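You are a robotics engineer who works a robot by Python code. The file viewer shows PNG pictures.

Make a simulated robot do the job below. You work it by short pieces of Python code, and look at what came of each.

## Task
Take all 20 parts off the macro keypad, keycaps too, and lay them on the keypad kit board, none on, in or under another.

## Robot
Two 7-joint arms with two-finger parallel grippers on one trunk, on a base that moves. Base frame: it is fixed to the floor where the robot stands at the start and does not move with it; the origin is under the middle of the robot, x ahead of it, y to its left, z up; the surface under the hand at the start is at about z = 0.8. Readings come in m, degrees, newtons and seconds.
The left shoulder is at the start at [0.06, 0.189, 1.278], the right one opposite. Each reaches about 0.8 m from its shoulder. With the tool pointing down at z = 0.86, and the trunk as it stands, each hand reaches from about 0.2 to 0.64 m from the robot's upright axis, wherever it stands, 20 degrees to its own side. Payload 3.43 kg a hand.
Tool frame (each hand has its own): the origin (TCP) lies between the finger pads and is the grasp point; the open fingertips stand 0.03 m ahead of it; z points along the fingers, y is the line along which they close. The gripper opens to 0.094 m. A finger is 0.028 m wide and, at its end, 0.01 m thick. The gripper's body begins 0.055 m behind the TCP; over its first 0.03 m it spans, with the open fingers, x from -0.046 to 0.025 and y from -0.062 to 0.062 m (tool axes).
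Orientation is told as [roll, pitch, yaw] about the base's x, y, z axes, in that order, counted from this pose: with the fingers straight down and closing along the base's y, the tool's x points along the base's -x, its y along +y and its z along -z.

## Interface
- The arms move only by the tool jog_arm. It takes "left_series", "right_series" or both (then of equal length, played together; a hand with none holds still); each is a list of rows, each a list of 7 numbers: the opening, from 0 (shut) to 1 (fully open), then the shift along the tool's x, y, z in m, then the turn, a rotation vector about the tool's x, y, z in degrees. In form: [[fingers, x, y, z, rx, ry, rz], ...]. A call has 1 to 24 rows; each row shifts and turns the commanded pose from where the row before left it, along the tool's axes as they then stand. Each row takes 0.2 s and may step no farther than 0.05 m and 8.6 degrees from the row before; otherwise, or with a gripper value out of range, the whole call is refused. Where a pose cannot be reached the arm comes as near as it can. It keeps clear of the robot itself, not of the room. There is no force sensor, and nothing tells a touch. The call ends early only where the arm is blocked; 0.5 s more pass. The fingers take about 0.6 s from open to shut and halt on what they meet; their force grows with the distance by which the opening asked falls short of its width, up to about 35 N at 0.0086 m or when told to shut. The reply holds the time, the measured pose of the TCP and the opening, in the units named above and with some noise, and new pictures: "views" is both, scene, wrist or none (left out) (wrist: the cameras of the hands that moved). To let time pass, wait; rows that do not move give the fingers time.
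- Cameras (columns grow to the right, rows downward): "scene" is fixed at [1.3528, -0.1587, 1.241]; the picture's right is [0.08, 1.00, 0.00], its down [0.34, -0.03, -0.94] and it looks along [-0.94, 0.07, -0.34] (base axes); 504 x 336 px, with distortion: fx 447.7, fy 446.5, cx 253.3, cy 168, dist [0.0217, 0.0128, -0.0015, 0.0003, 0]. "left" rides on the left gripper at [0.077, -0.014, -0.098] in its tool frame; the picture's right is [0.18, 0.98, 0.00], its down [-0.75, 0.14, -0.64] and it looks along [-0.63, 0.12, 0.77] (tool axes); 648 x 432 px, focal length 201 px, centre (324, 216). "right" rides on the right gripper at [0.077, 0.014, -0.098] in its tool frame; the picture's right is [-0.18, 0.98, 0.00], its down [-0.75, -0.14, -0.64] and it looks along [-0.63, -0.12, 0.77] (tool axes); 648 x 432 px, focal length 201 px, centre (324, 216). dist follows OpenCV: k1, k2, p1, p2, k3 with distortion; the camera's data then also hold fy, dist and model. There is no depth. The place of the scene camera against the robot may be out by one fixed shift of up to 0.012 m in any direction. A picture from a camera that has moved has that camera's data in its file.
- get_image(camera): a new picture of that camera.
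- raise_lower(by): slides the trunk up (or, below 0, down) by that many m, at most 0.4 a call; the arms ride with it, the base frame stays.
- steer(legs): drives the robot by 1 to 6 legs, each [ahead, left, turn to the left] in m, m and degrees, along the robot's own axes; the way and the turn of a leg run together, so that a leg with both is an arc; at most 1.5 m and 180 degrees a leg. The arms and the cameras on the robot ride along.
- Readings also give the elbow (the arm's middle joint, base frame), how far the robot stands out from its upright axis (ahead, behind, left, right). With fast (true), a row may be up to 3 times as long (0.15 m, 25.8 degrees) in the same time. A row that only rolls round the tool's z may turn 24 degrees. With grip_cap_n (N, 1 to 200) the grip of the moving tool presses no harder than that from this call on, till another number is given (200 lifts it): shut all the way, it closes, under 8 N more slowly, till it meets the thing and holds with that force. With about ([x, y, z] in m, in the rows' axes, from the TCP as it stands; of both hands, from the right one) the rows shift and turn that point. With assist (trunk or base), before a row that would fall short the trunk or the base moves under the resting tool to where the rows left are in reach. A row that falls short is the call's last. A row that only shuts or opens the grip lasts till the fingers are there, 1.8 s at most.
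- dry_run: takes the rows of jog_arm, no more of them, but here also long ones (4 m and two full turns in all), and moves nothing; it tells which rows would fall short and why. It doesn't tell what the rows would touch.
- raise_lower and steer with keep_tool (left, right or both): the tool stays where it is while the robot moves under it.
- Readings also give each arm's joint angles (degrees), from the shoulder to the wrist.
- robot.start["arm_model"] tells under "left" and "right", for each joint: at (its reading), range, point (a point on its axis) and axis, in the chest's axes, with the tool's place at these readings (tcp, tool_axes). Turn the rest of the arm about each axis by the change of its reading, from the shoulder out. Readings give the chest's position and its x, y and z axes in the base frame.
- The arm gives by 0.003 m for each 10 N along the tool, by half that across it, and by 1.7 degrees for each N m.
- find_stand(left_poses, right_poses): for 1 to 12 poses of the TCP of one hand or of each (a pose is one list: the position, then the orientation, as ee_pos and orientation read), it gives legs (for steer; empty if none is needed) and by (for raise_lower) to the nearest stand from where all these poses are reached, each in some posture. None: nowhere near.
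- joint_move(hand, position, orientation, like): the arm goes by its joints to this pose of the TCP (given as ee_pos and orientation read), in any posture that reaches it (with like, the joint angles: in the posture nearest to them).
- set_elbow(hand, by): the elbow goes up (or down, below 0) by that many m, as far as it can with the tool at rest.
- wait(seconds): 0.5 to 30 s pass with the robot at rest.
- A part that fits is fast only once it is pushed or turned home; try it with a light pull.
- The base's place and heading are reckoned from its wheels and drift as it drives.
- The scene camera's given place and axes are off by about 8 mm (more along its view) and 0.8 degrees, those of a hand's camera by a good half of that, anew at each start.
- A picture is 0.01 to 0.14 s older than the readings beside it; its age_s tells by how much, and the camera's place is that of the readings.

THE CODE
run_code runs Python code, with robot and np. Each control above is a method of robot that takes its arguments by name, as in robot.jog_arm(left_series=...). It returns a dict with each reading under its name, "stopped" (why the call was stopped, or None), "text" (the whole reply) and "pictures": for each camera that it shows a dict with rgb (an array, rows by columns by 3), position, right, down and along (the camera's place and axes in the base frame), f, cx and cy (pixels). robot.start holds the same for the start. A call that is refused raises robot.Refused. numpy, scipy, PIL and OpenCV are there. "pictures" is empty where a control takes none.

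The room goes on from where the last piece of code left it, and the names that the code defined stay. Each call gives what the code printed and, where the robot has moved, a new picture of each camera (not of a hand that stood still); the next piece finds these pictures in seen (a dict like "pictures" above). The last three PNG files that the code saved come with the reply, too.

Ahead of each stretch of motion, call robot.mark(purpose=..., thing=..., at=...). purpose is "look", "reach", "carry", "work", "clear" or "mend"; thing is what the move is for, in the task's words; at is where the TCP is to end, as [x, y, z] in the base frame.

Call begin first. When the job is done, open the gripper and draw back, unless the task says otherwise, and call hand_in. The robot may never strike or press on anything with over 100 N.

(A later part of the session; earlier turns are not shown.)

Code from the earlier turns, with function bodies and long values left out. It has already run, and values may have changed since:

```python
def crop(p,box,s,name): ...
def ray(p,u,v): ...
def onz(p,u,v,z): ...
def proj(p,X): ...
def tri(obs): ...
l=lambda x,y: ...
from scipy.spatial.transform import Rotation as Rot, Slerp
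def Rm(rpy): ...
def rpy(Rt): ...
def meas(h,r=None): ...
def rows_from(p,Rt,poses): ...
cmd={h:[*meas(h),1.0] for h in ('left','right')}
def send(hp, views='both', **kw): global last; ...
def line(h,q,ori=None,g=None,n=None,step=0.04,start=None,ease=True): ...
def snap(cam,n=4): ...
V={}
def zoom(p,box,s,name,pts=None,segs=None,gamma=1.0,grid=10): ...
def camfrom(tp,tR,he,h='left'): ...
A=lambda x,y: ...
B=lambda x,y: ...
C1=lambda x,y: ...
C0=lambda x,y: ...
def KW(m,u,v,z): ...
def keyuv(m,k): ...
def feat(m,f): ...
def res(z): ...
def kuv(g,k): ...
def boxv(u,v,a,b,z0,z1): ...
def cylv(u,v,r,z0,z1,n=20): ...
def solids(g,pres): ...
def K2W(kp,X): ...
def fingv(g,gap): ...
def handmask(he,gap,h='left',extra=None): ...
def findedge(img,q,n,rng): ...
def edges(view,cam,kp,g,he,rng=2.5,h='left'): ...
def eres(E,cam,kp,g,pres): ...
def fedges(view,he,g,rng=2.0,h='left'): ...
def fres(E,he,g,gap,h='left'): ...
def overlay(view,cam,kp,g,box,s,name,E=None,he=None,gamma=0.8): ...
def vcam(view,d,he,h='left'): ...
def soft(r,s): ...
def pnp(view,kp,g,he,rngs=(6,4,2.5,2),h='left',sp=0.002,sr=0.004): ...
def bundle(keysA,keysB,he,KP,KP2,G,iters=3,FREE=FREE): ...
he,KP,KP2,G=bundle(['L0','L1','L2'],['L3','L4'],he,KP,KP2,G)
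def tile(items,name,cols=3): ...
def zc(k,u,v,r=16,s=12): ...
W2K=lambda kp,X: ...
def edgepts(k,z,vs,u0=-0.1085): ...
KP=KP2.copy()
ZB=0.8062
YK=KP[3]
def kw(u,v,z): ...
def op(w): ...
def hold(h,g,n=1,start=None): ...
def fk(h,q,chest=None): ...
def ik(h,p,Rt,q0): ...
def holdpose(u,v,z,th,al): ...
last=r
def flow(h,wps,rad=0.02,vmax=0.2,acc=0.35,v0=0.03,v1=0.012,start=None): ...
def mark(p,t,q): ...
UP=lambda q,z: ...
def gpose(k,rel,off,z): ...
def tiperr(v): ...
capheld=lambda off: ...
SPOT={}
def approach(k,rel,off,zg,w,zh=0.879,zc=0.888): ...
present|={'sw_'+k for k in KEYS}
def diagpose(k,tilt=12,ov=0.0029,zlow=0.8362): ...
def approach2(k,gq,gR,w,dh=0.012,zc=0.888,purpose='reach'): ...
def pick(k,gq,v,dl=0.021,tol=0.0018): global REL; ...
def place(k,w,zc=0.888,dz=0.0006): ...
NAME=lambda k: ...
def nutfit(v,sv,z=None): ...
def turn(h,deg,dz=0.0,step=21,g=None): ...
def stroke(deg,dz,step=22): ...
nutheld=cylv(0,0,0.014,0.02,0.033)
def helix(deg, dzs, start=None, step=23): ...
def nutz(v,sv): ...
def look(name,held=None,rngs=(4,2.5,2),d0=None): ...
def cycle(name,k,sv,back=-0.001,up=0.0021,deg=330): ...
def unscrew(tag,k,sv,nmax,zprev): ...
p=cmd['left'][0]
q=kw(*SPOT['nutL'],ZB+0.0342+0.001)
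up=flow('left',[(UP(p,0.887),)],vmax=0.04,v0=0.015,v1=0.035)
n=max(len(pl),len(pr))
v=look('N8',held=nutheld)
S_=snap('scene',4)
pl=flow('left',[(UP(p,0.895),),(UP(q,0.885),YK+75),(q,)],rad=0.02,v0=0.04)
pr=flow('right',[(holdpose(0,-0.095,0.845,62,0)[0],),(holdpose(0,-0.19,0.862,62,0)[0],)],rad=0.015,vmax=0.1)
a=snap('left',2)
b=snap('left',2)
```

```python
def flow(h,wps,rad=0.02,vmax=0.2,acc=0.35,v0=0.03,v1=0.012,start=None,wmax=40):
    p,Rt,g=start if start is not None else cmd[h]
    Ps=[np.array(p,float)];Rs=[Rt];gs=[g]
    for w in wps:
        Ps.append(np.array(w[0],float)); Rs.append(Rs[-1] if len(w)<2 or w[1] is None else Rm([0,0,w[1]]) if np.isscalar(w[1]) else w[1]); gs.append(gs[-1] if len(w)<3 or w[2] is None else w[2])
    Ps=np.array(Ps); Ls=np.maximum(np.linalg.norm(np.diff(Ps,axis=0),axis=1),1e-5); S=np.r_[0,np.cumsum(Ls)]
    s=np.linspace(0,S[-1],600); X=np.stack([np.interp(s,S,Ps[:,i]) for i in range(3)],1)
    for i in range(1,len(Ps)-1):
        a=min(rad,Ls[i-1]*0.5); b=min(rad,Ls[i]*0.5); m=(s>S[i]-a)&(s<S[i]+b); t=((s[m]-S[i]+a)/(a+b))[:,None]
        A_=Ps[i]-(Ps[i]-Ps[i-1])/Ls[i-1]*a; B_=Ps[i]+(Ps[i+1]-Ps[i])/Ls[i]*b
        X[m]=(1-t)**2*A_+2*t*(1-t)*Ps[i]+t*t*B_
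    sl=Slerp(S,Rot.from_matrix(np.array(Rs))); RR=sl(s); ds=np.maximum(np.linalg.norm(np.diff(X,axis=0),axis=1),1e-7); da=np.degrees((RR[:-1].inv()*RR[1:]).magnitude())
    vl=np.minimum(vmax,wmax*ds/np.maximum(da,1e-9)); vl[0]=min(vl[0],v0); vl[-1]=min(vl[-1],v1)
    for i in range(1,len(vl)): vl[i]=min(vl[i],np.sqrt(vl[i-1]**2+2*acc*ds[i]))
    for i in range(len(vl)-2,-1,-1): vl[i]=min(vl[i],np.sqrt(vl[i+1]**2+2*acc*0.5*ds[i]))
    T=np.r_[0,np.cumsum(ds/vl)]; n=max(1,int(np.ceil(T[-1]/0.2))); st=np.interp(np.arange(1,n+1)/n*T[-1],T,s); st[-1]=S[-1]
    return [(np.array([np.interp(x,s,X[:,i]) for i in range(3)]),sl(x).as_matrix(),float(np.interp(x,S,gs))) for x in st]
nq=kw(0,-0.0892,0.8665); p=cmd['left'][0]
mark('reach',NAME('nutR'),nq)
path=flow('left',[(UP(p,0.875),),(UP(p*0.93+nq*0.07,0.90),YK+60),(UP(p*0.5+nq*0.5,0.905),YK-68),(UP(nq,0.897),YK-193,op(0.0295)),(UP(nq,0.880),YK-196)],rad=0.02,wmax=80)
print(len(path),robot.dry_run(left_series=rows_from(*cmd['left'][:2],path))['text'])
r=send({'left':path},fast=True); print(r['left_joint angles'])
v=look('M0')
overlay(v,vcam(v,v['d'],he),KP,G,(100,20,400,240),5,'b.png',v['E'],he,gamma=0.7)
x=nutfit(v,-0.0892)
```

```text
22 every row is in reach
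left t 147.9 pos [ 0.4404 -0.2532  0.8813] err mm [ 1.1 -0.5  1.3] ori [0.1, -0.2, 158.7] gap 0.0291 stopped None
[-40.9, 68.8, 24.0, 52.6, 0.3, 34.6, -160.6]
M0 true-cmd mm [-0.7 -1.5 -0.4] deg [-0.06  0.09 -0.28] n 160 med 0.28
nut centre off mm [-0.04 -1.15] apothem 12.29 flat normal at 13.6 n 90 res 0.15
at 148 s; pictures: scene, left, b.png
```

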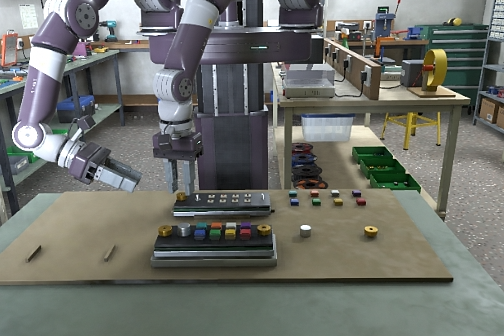

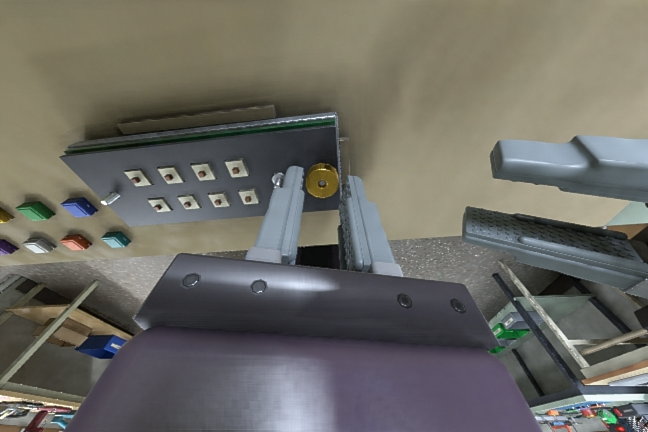

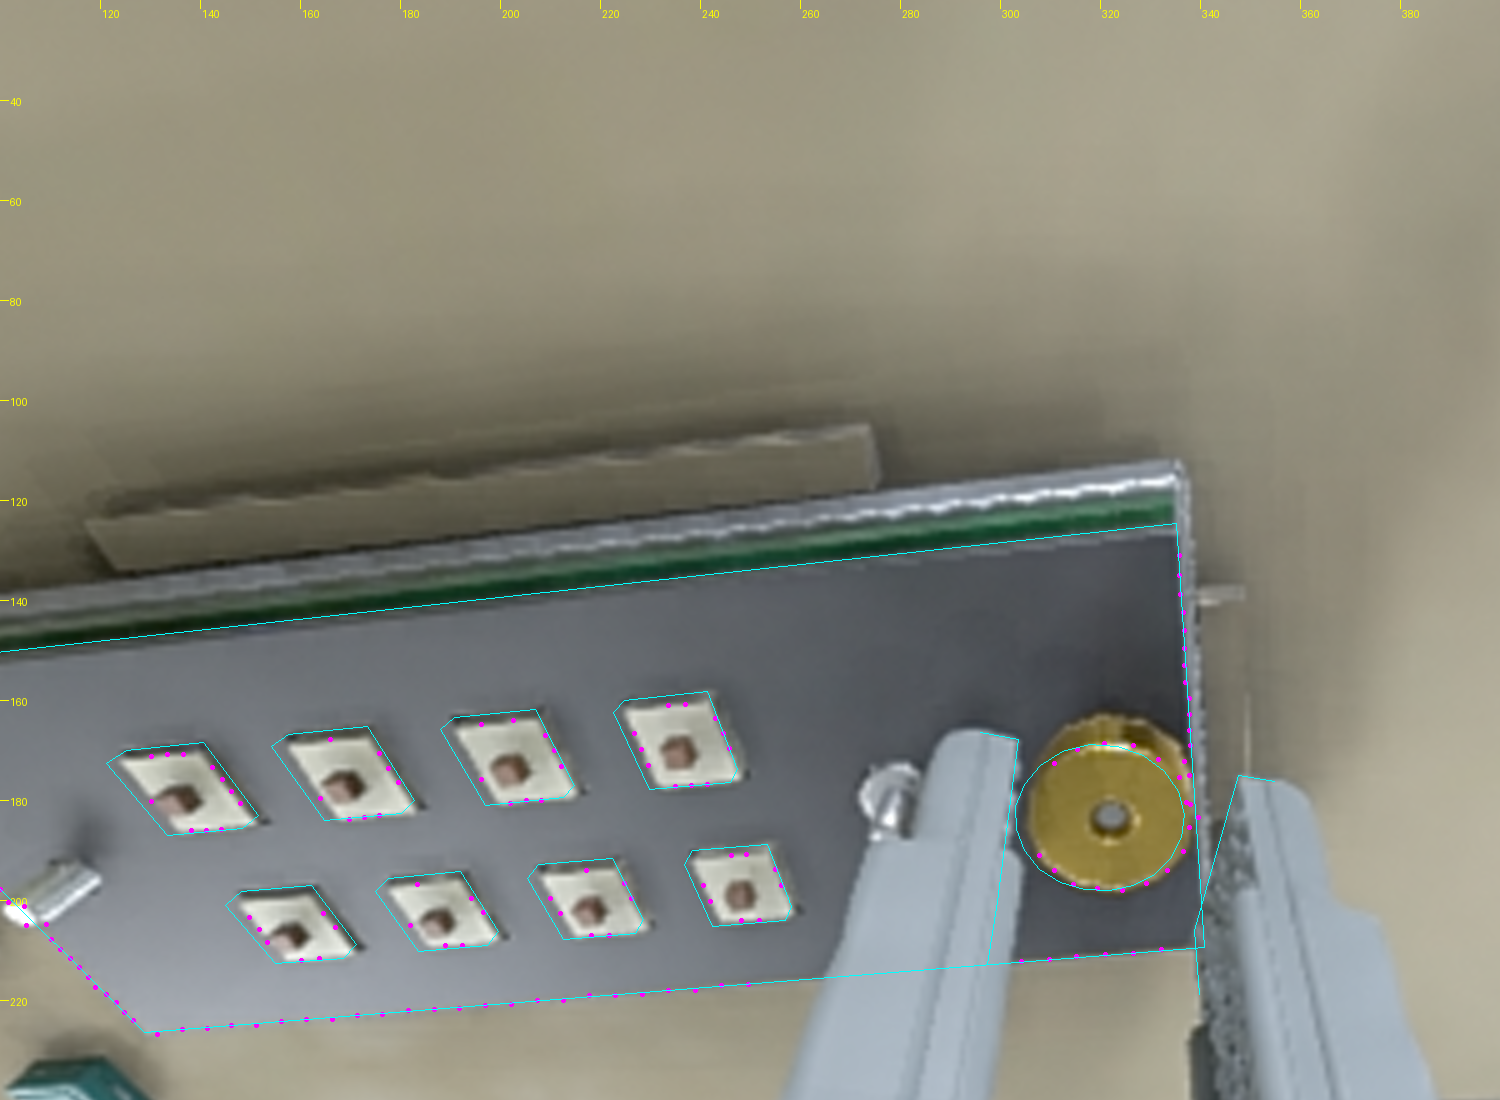

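```python
G.update(zs0=0.0039,sw=0.0063)
n2=nq+np.array([0.0004,0.0003,0.0003])
send({'left':flow('left',[(n2+[0,0,0.008],),(n2,)],rad=0.003,vmax=0.04)},views='none')
v1=look('M1'); x=nutfit(v1,-0.0892)
mark('work',NAME('nutR'),n2+[0,0,0.001])
send({'left':hold('left',0.0)},views='none')
present.discard('nutR')
v2=look('M2',held=nutheld)
r=send({'left':helix(325,{0.3:0.001})}); print(r['left_joint angles'])
v3=look('M3',held=nutheld)
print([nutz(x,-0.0892) for x in (v2,v3)])
tile([zoom(x,(295,160,355,220),8,None,gamma=0.7) for x in (v1,v2,v3)],'a.png',3)
```

```text
left t 148.7 pos [ 0.4398 -0.2519  0.8665] err mm [ 0.1  0.5 -0.3] ori [0.1, -0.3, 158.9] gap 0.0291 stopped None
M1 true-cmd mm [ 0.3  1.2 -0.7] deg [-0.63  0.09  0.15] n 172 med 0.32
nut centre off mm [-0.26  0.48] apothem 12.45 flat normal at 13.9 n 80 res 0.12
left t 149.3 pos [ 0.4398 -0.2523  0.8668] err mm [0.1 0.1 0. ] ori [0.1, -0.4, 158.8] gap 0.0226 stopped None
M2 true-cmd mm [-0.2  0.5 -0.7] deg [-0.57  0.14 -0.03] n 162 med 0.28
left t 153.0 pos [ 0.4399 -0.2519  0.8689] err mm [0.2 0.5 1.1] ori [0.3, -0.2, 123.8] gap 0.0223 stopped None
[-40.9, 71.4, 23.1, 51.5, 0.2, 34.0, 164.5]
M3 true-cmd mm [-0.2  0.  -0.9] deg [-0.04  0.   -0.05] n 23 med 0.23
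[np.float64(0.8454), np.float64(0.8464)]
at 153 s; pictures: scene, left, a.png
```

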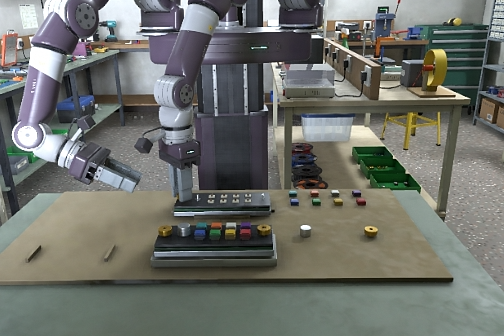

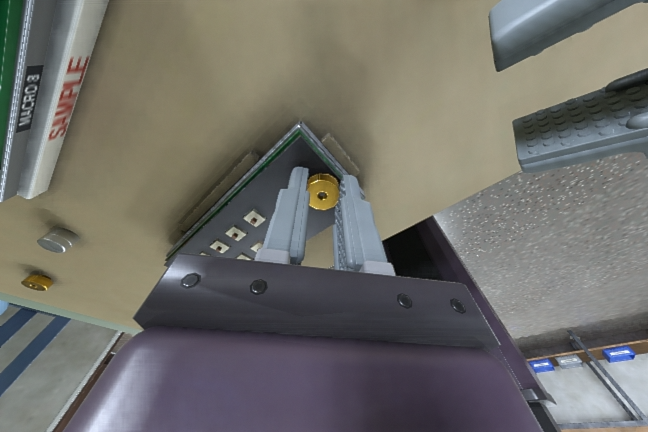

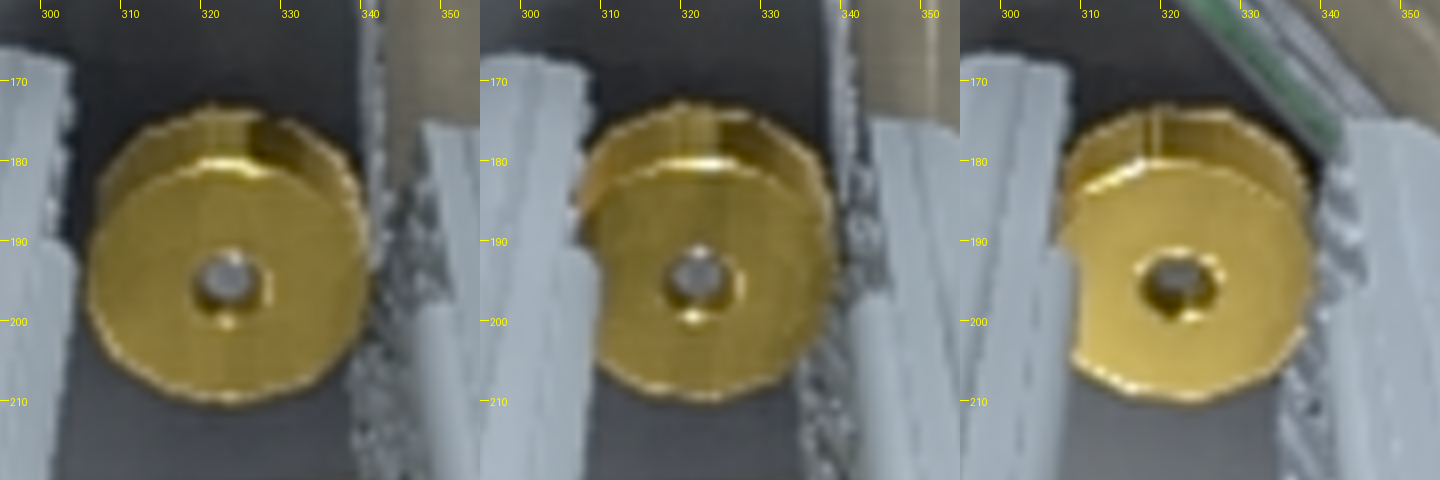

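```python
def rewind(deg,back,w=0.0297):
    p,Rt,_=cmd['left']
    path=hold('left',op(w)); path+=helix(-deg,{0.0:back} if back else {},start=path[-1]); path+=hold('left',0.0,start=path[-1])
    send({'left':path},views='none')
ims=[]
for i in range(3):
    mark('work',NAME('nutR'),cmd['left'][0]+[0,0,0.001])
    rewind(330,0)
    va=look('M4%da'%i,held=nutheld); print('nut top',nutz(va,-0.0892))
    send({'left':helix(330,{0.2:0.001 if i<2 else 0.0018})})
    vb=snap('left',3); ims+=[zoom(x,(300,165,345,215),8,None,gamma=0.7) for x in (va,vb)]
    if last['left_finger_gap']<0.02 or last['stopped']: break
S_=snap('scene',6)
tile(ims+[zoom(S_,(160,175,205,225),8,None,gamma=0.7)],'a.png',4)
```

```text
left t 157.8 pos [ 0.4404 -0.2524  0.8691] err mm [ 0.7 -0.   1.3] ori [-0.1, -0.3, 153.7] gap 0.0235 stopped None
M40a true-cmd mm [-0.   0.6  0.2] deg [-0.42  0.21 -0.14] n 133 med 0.24
nut top 0.8468
left t 161.5 pos [ 0.4403 -0.2521  0.8702] err mm [0.6 0.3 1.4] ori [0.4, 0.1, 124.1] gap 0.0232 stopped None
left t 165.8 pos [ 0.4399 -0.2518  0.8698] err mm [0.2 0.6 1. ] ori [-0.2, -0.2, 153.6] gap 0.0237 stopped None
M41a true-cmd mm [-0.4  1.1 -0.1] deg [-0.44  0.11 -0.3 ] n 131 med 0.26
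nut top 0.8474
left t 169.4 pos [ 0.4399 -0.2516  0.8707] err mm [0.2 0.8 0.9] ori [0.1, 0.0, 124.2] gap 0.0237 stopped None
left t 173.8 pos [ 0.4398 -0.2516  0.8703] err mm [0.1 0.8 0.5] ori [0.2, -0.2, 154.0] gap 0.0224 stopped None
M42a true-cmd mm [-1.   1.2 -0.8] deg [-0.63  0.24 -0.18] n 136 med 0.23
nut top 0.8486
left t 177.4 pos [ 0.4394 -0.2509  0.8705] err mm [-0.3  1.5 -1.1] ori [0.2, 0.1, 124.1] gap 0.0223 stopped None
at 177 s; pictures: scene, left, a.png
```

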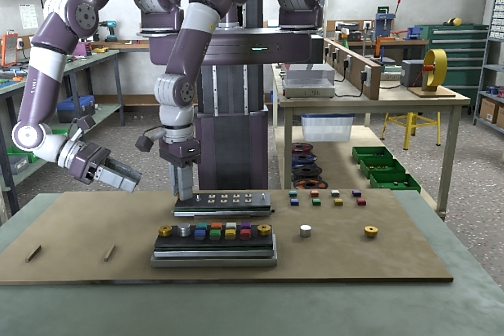

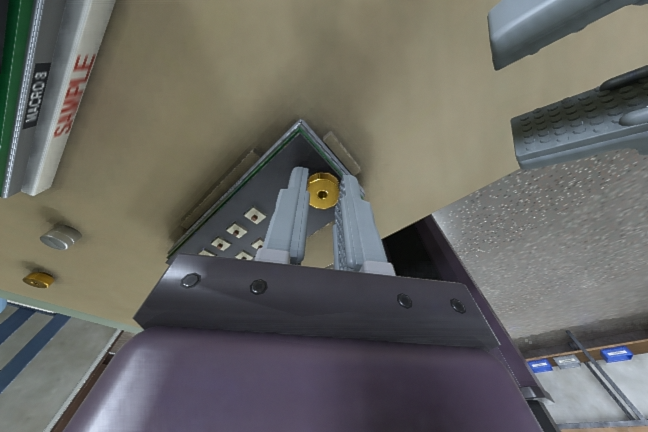

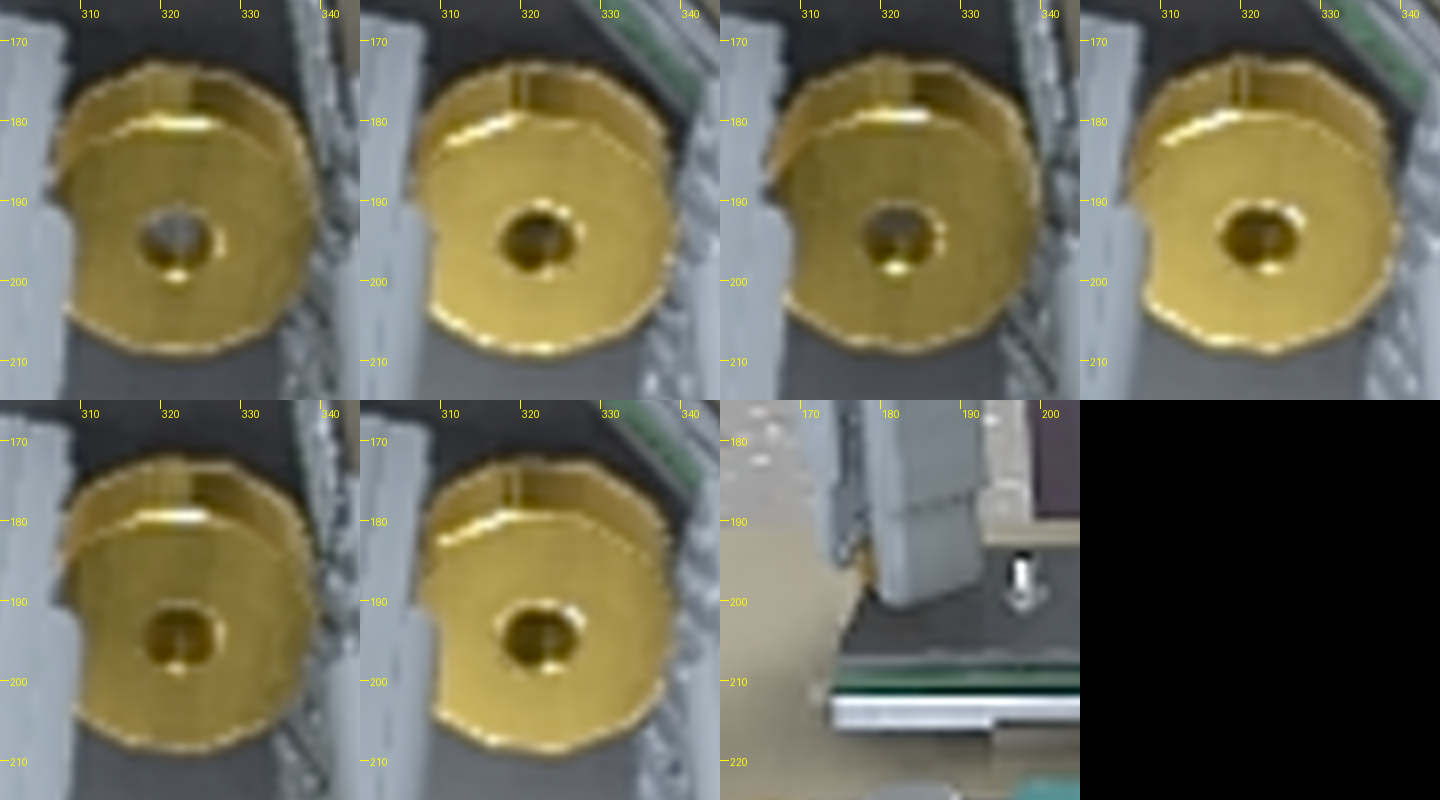

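```python
mark('work',NAME('nutR'),cmd['left'][0]+[0,0,0.001])
rewind(330,-0.0012)
va=look('M5a',held=nutheld); print('nut top',nutz(va,-0.0892), 'true z',cmd['left'][0][2]+va['d'][2])
send({'left':helix(170,{0.0:0.0012,0.5:0.0009})})
vb=look('M5b',held=nutheld); print('nut top',nutz(vb,-0.0892),'true z',cmd['left'][0][2]+vb['d'][2])
S_=snap('scene',6)
tile([zoom(x,(300,165,345,215),8,None,gamma=0.7) for x in (va,vb)]+[zoom(S_,(160,175,205,225),8,None,gamma=0.7)],'a.png',3)
```

```text
left t 182.0 pos [ 0.4397 -0.2511  0.8702] err mm [-0.   1.3 -0.2] ori [0.0, -0.3, 154.2] gap 0.0233 stopped None
M5a true-cmd mm [-1.1  1.1 -0.5] deg [-0.53  0.24 -0.02] n 136 med 0.24
nut top 0.8498 true z 0.8699046408974356
left t 184.6 pos [ 0.44   -0.252   0.8739] err mm [0.3 0.4 1.4] ori [-0.1, 0.3, -35.7] gap 0.0232 stopped None
M5b true-cmd mm [ 0.  -0.3  0.2] deg [ 0.14  0.57 -0.01] n 196 med 0.4
nut top 0.85 true z 0.8727095851452487
at 185 s; pictures: scene, left, a.png
```

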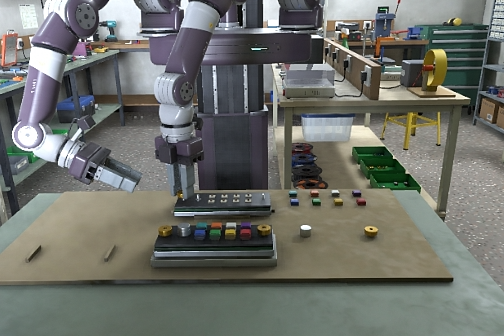

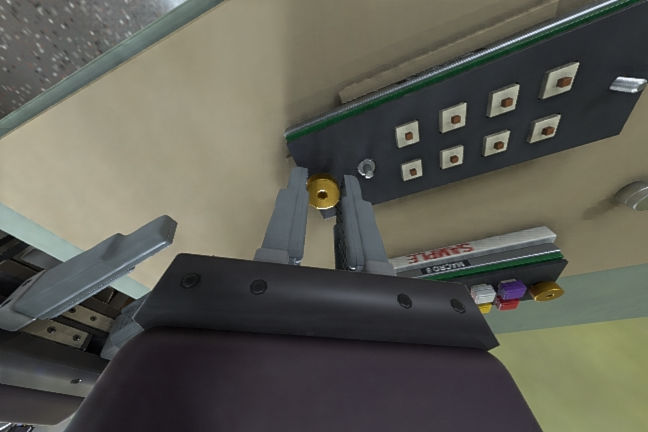

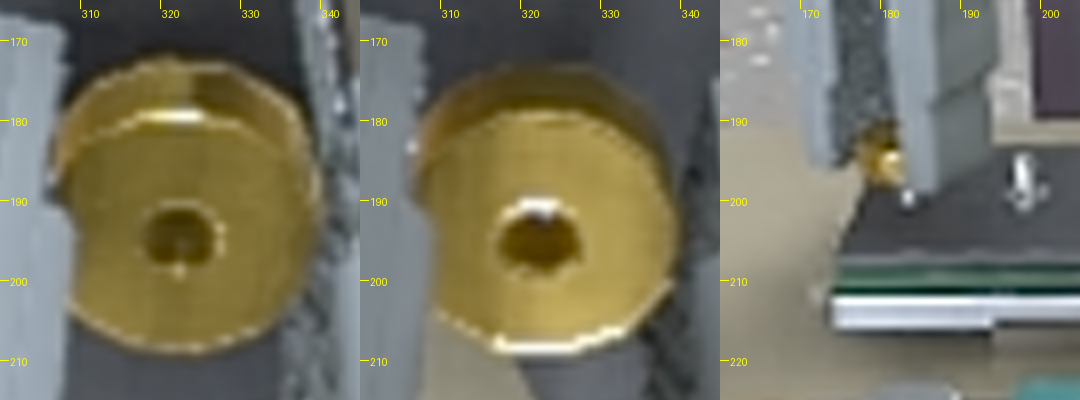

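```python
p=cmd['left'][0].copy(); q=kw(*SPOT['nutR'],ZB+0.0342+0.001)
mark('carry',NAME('nutR'),q)
send({'left':line('left',p+[0,0,0.004],n=2,ease=False)},views='none')
v=look('M6',held=nutheld)
S_=snap('scene',4); zoom(S_,(160,175,280,225),8,'a.png',gamma=0.7)
if v['d'][2]<-0.0018 or last['left_ee_pos'][2]<cmd['left'][0][2]-0.002: raise RuntimeError('not free')
pl=flow('left',[(UP(p,0.896),),(UP(q,0.885),YK-90),(q,)],rad=0.009,v0=0.03); print(len(pl))
send({'left':pl},views='none')
a=snap('left',2)
mark('clear',NAME('nutR'),UP(q,0.875))
send({'left':hold('left',op(0.033))})
b=snap('left',2)
tile([zoom(x,(290,155,360,225),6,None,gamma=0.7) for x in (a,b)],'c.png',3)
```

```text
left t 185.2 pos [ 0.4408 -0.2505  0.8764] err mm [ 1.1  1.9 -0.1] ori [-0.2, 0.2, -35.7] gap 0.0232 stopped None
M6 true-cmd mm [0.1 0.6 0. ] deg [-0.33  0.62 -0.27] n 204 med 0.42
14
left t 188.3 pos [0.589  0.0471 0.8424] err mm [0.4 2.8 1. ] ori [-0.1, 0.3, -94.7] gap 0.0232 stopped None
left t 189.1 pos [0.589  0.046  0.8411] err mm [ 0.4  1.7 -0.3] ori [-0.2, 0.3, -94.7] gap 0.0324 stopped None
at 189 s; pictures: scene, left, a.png, c.png
```

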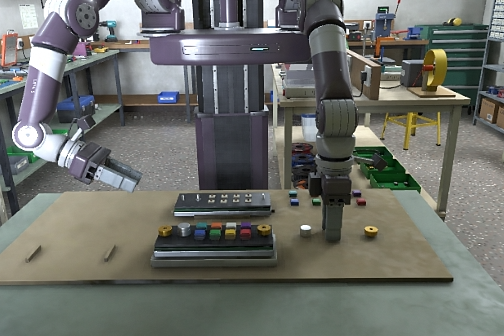

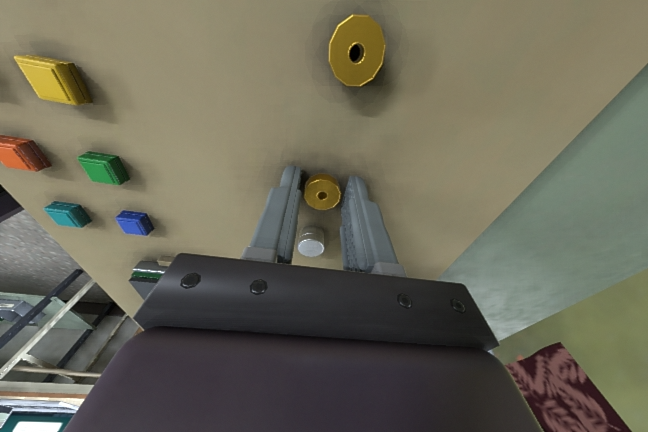

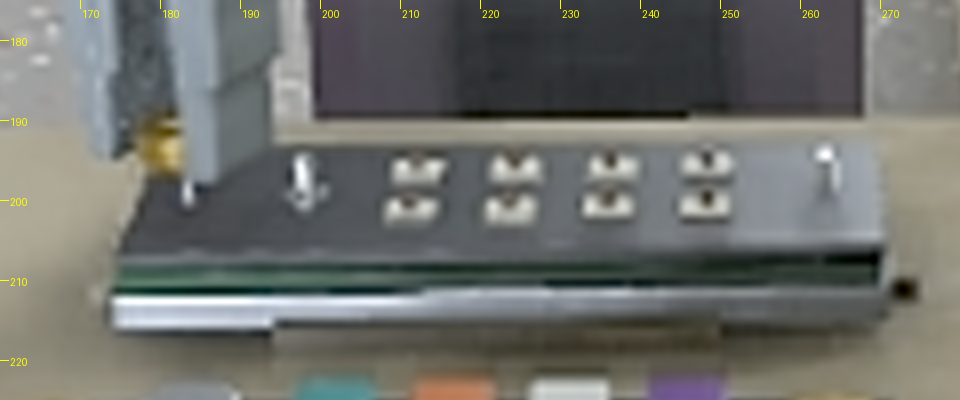

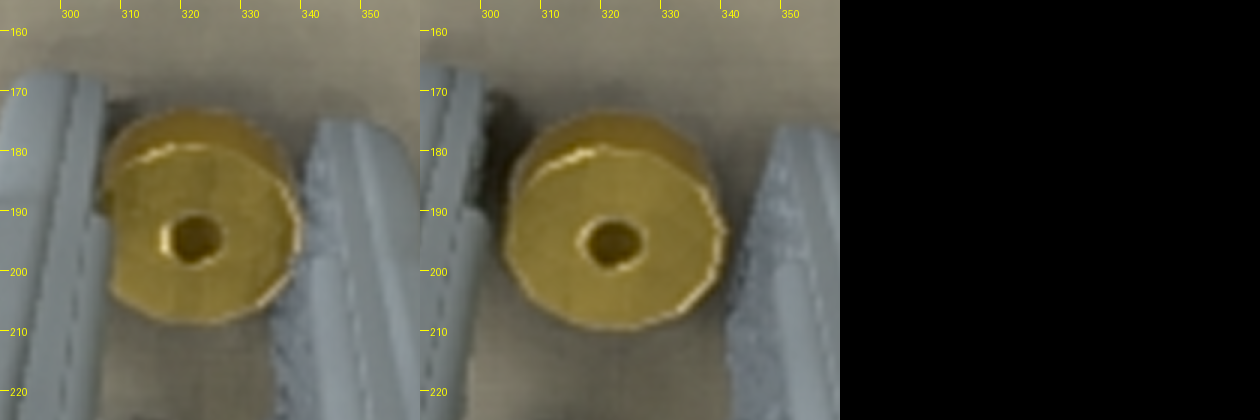

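```python
pq=kw(0,0,0.8560); p=cmd['left'][0]
mark('reach',NAME('plate'),pq)
path=flow('left',[(UP(p,0.885),),(UP(pq,0.888),YK-90,op(0.086)),(UP(pq,0.872),)],rad=0.025)
r=send({'left':path})
v=look('PL0')
overlay(v,vcam(v,v['d'],he),KP,G,(220,0,460,240),5,'b.png',v['E'],he,gamma=0.7)
S_=snap('scene',10); zoom(S_,(165,185,280,222),12,'a.png',gamma=0.7,grid=5)
```

```text
left t 191.9 pos [ 0.4486 -0.1624  0.872 ] err mm [1.3 1.5 0. ] ori [-0.1, 0.2, -95.1] gap 0.0852 stopped None
PL0 true-cmd mm [ 0.4 -1.3 -0.8] deg [ 0.22 -0.08 -0.06] n 199 med 0.35
at 192 s; pictures: scene, left, b.png, a.png
```

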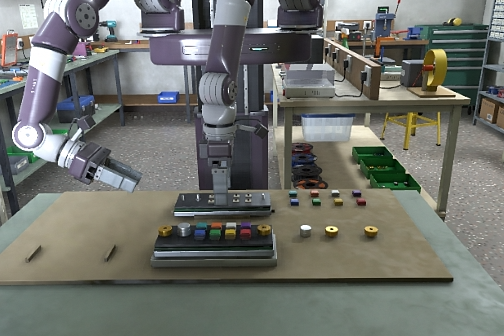

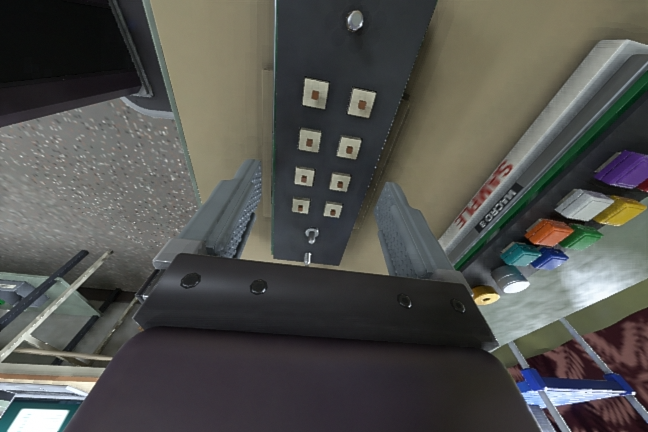

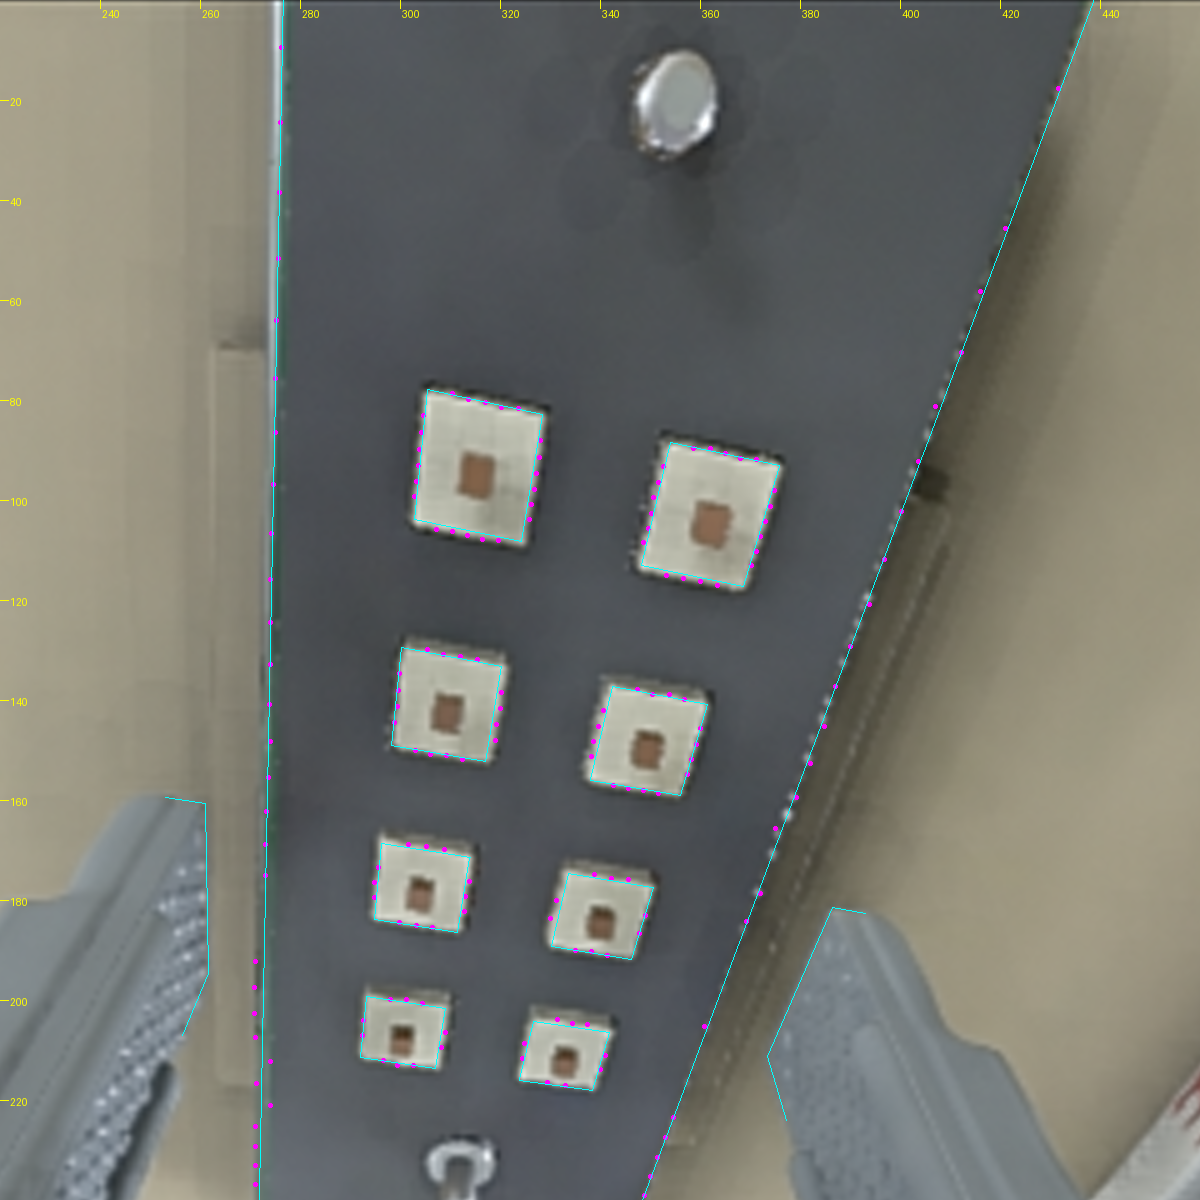

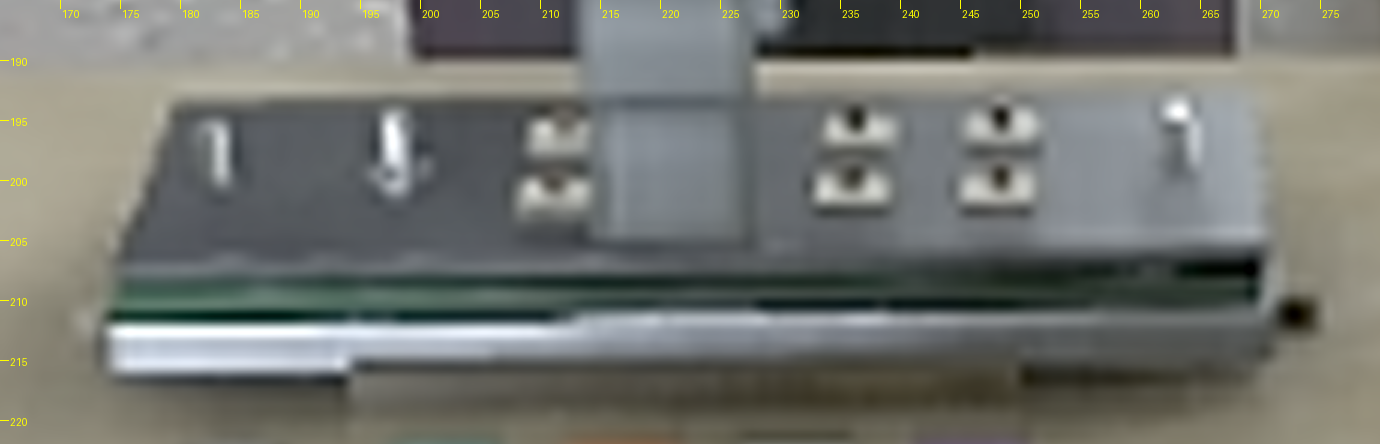

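```python
p2=kw(0,0,0.8568)-np.array([0.0005,0,0])
send({'left':flow('left',[(p2+[0,0,0.008],),(p2,)],rad=0.003,vmax=0.04)},views='none')
v1=look('PL1')
mark('work',NAME('plate'),p2+[0,0,0.03])
send({'left':hold('left',0.0)},views='none')
v2=look('PL2'); Sa=snap('scene',8)
send({'left':line('left',p2+[0,0,0.005],n=4,ease=False)})
v3=snap('left'); Sb=snap('scene',8)
tile([zoom(x,(165,185,280,222),12,None,gamma=0.7,grid=5) for x in (Sa,Sb)],'a.png',1)
tile([zoom(x,(250,0,430,260),4,None,gamma=0.7,grid=20) for x in (v2,v3)],'b.png',2)
```

```text
left t 193.0 pos [ 0.4477 -0.1622  0.8565] err mm [ 0.9  1.7 -0.3] ori [-0.1, 0.2, -95.1] gap 0.0852 stopped None
PL1 true-cmd mm [ 0.3 -0.8 -1.2] deg [ 0.08  0.01 -0.05] n 193 med 0.36
left t 193.8 pos [ 0.4478 -0.1619  0.8564] err mm [ 1.   2.  -0.4] ori [-0.1, 0.2, -95.0] gap 0.0761 stopped None
PL2 true-cmd mm [ 0.9 -0.2 -1.1] deg [0.15 0.02 0.19] n 180 med 0.39
left t 195.1 pos [ 0.446  -0.1626  0.8611] err mm [-0.8  1.3 -0.7] ori [0.0, 0.3, -95.0] gap 0.0717 stopped None
at 195 s; pictures: scene, left, a.png, b.png
```

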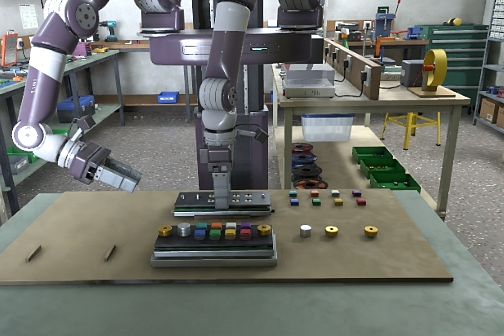

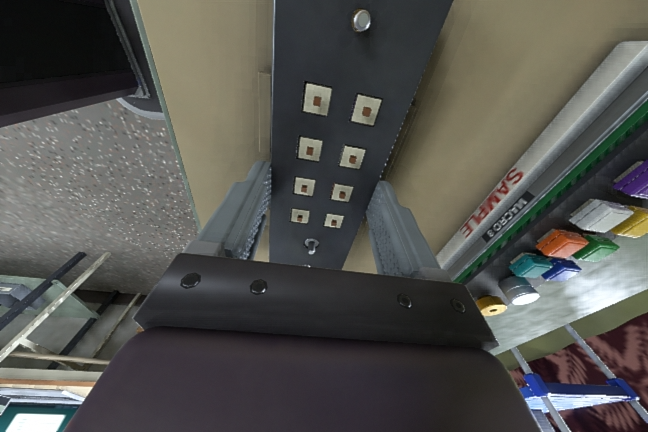

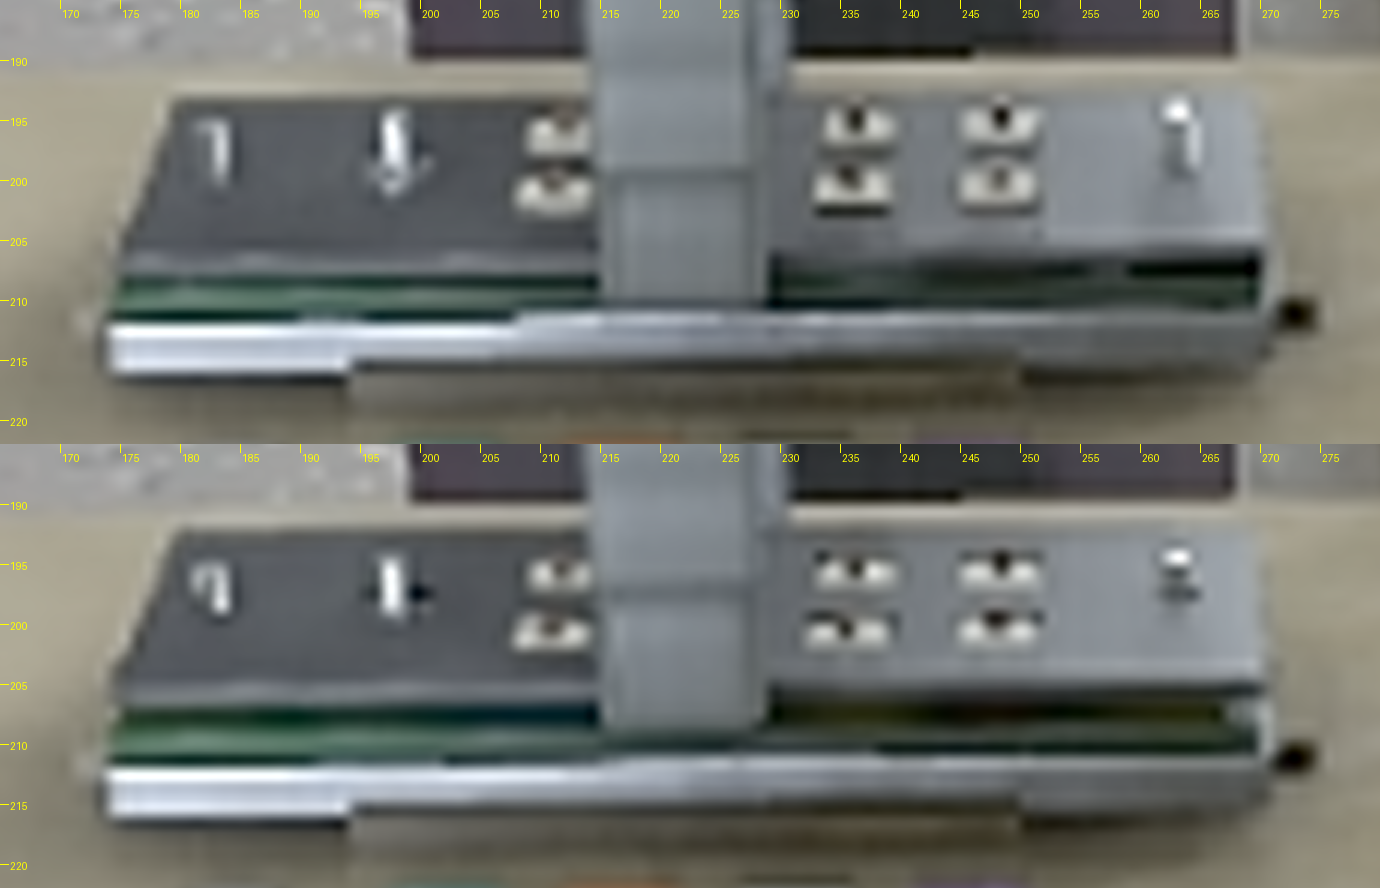

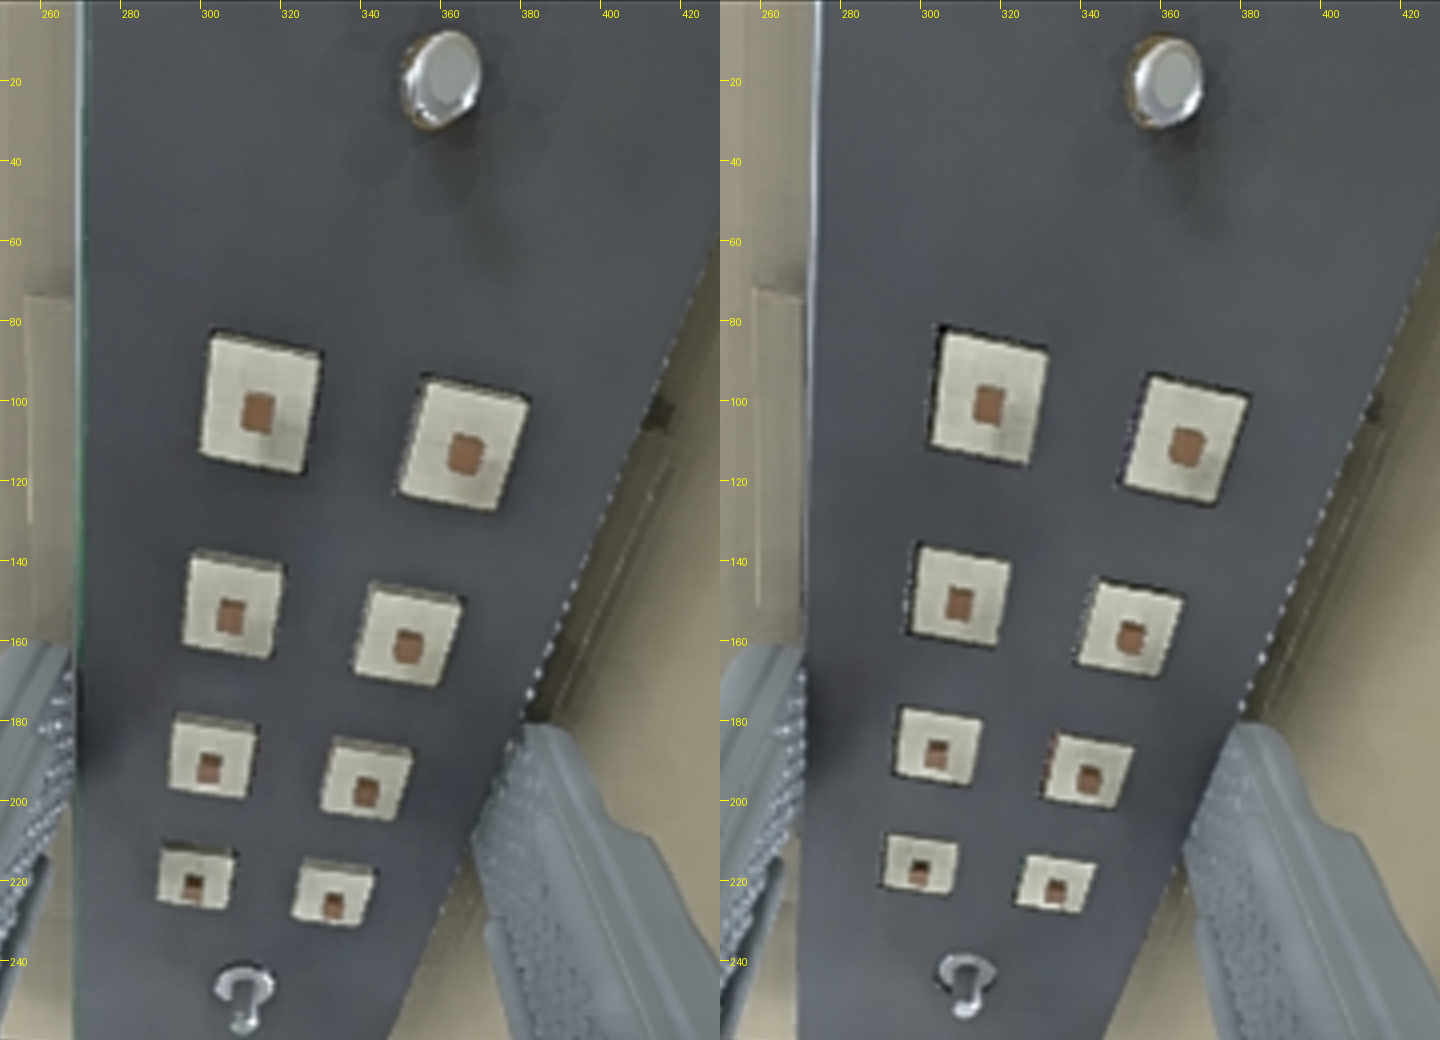

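```python
send({'left':flow('left',[(p2+[0,0,0.032],)],vmax=0.025,v0=0.015,v1=0.02)})
v4=snap('left'); Sb=snap('scene',8); R_=snap('right')
zoom(Sb,(165,175,280,222),12,'a.png',gamma=0.7,grid=5)
zoom(R_,(270,10,380,175),6,'b.png',gamma=0.7)
```

```text
left t 196.7 pos [ 0.4474 -0.1632  0.8889] err mm [0.6 0.7 0.1] ori [0.0, 0.3, -95.0] gap 0.0717 stopped None
at 197 s; pictures: scene, left, a.png, b.png
```

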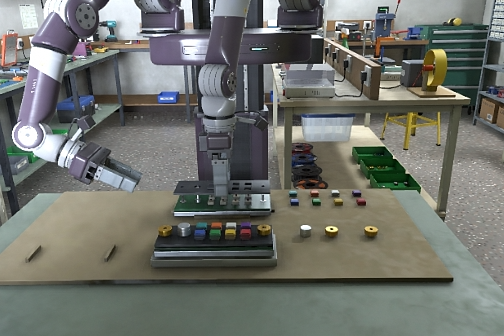

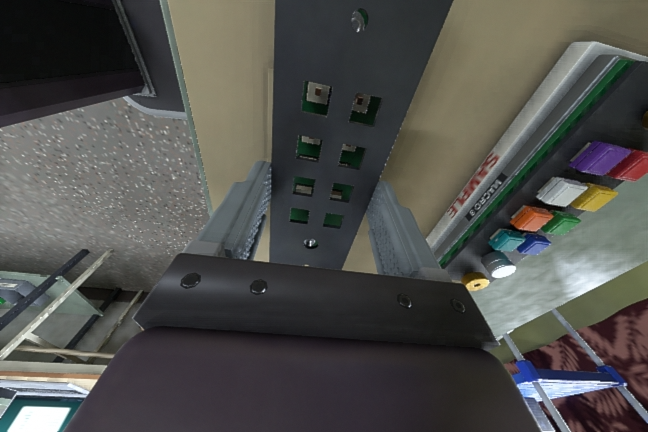

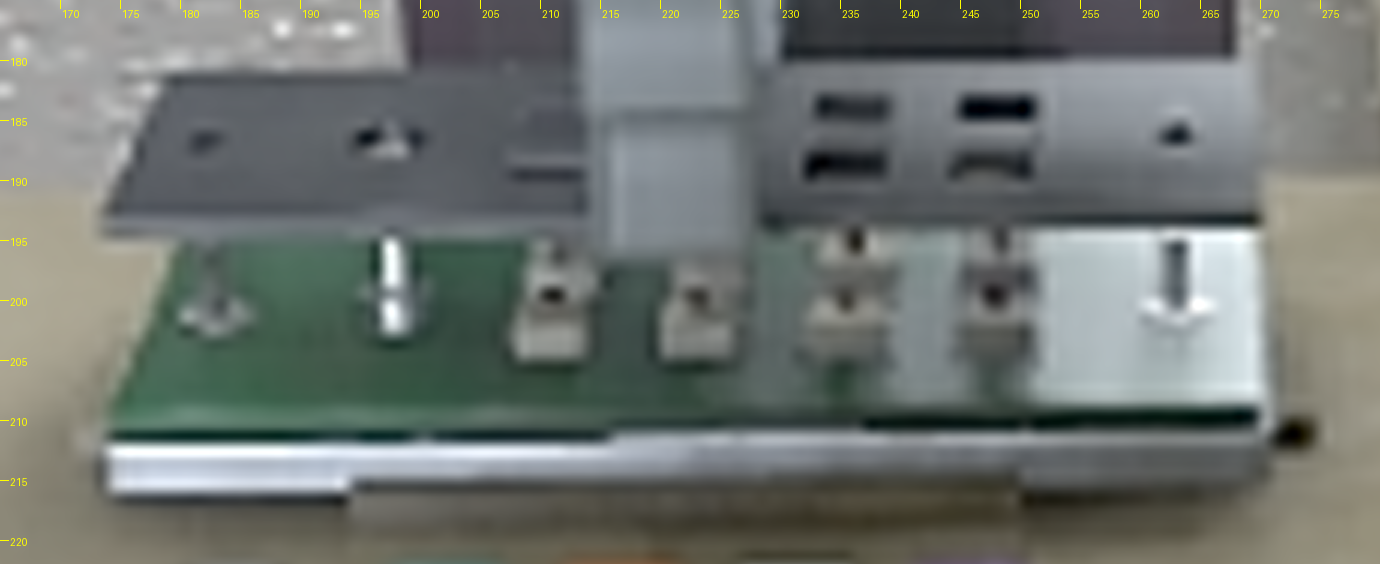

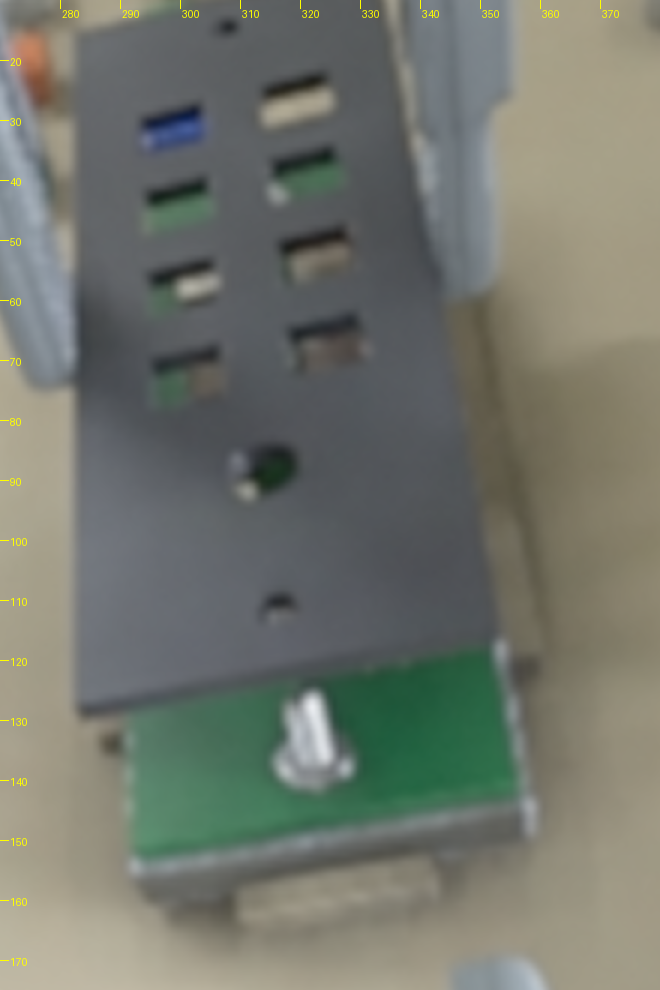

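```python
SPOT['plate']=(0.052,0.255)
p=cmd['left'][0].copy(); q=kw(*SPOT['plate'],0.8372)
mark('carry',NAME('plate'),q)
pl=flow('left',[(UP(p,0.897),),(UP(q,0.885),),(q+[0,0,0.004],),(q,)],rad=0.02,vmax=0.17,v0=0.025,v1=0.008); print(len(pl))
send({'left':pl})
a=snap('left',2); Sa=snap('scene',6); R_=snap('right')
zoom(Sa,(265,180,400,250),10,'a.png',gamma=0.7,grid=10)
zoom(R_,(270,10,380,175),7,'b.png',gamma=0.7)
```

```text
13
left t 200.4 pos [0.5217 0.0865 0.839 ] err mm [-0.3  1.   1.8] ori [0.0, 0.2, -95.0] gap 0.0717 stopped None
at 200 s; pictures: scene, left, a.png, b.png
```

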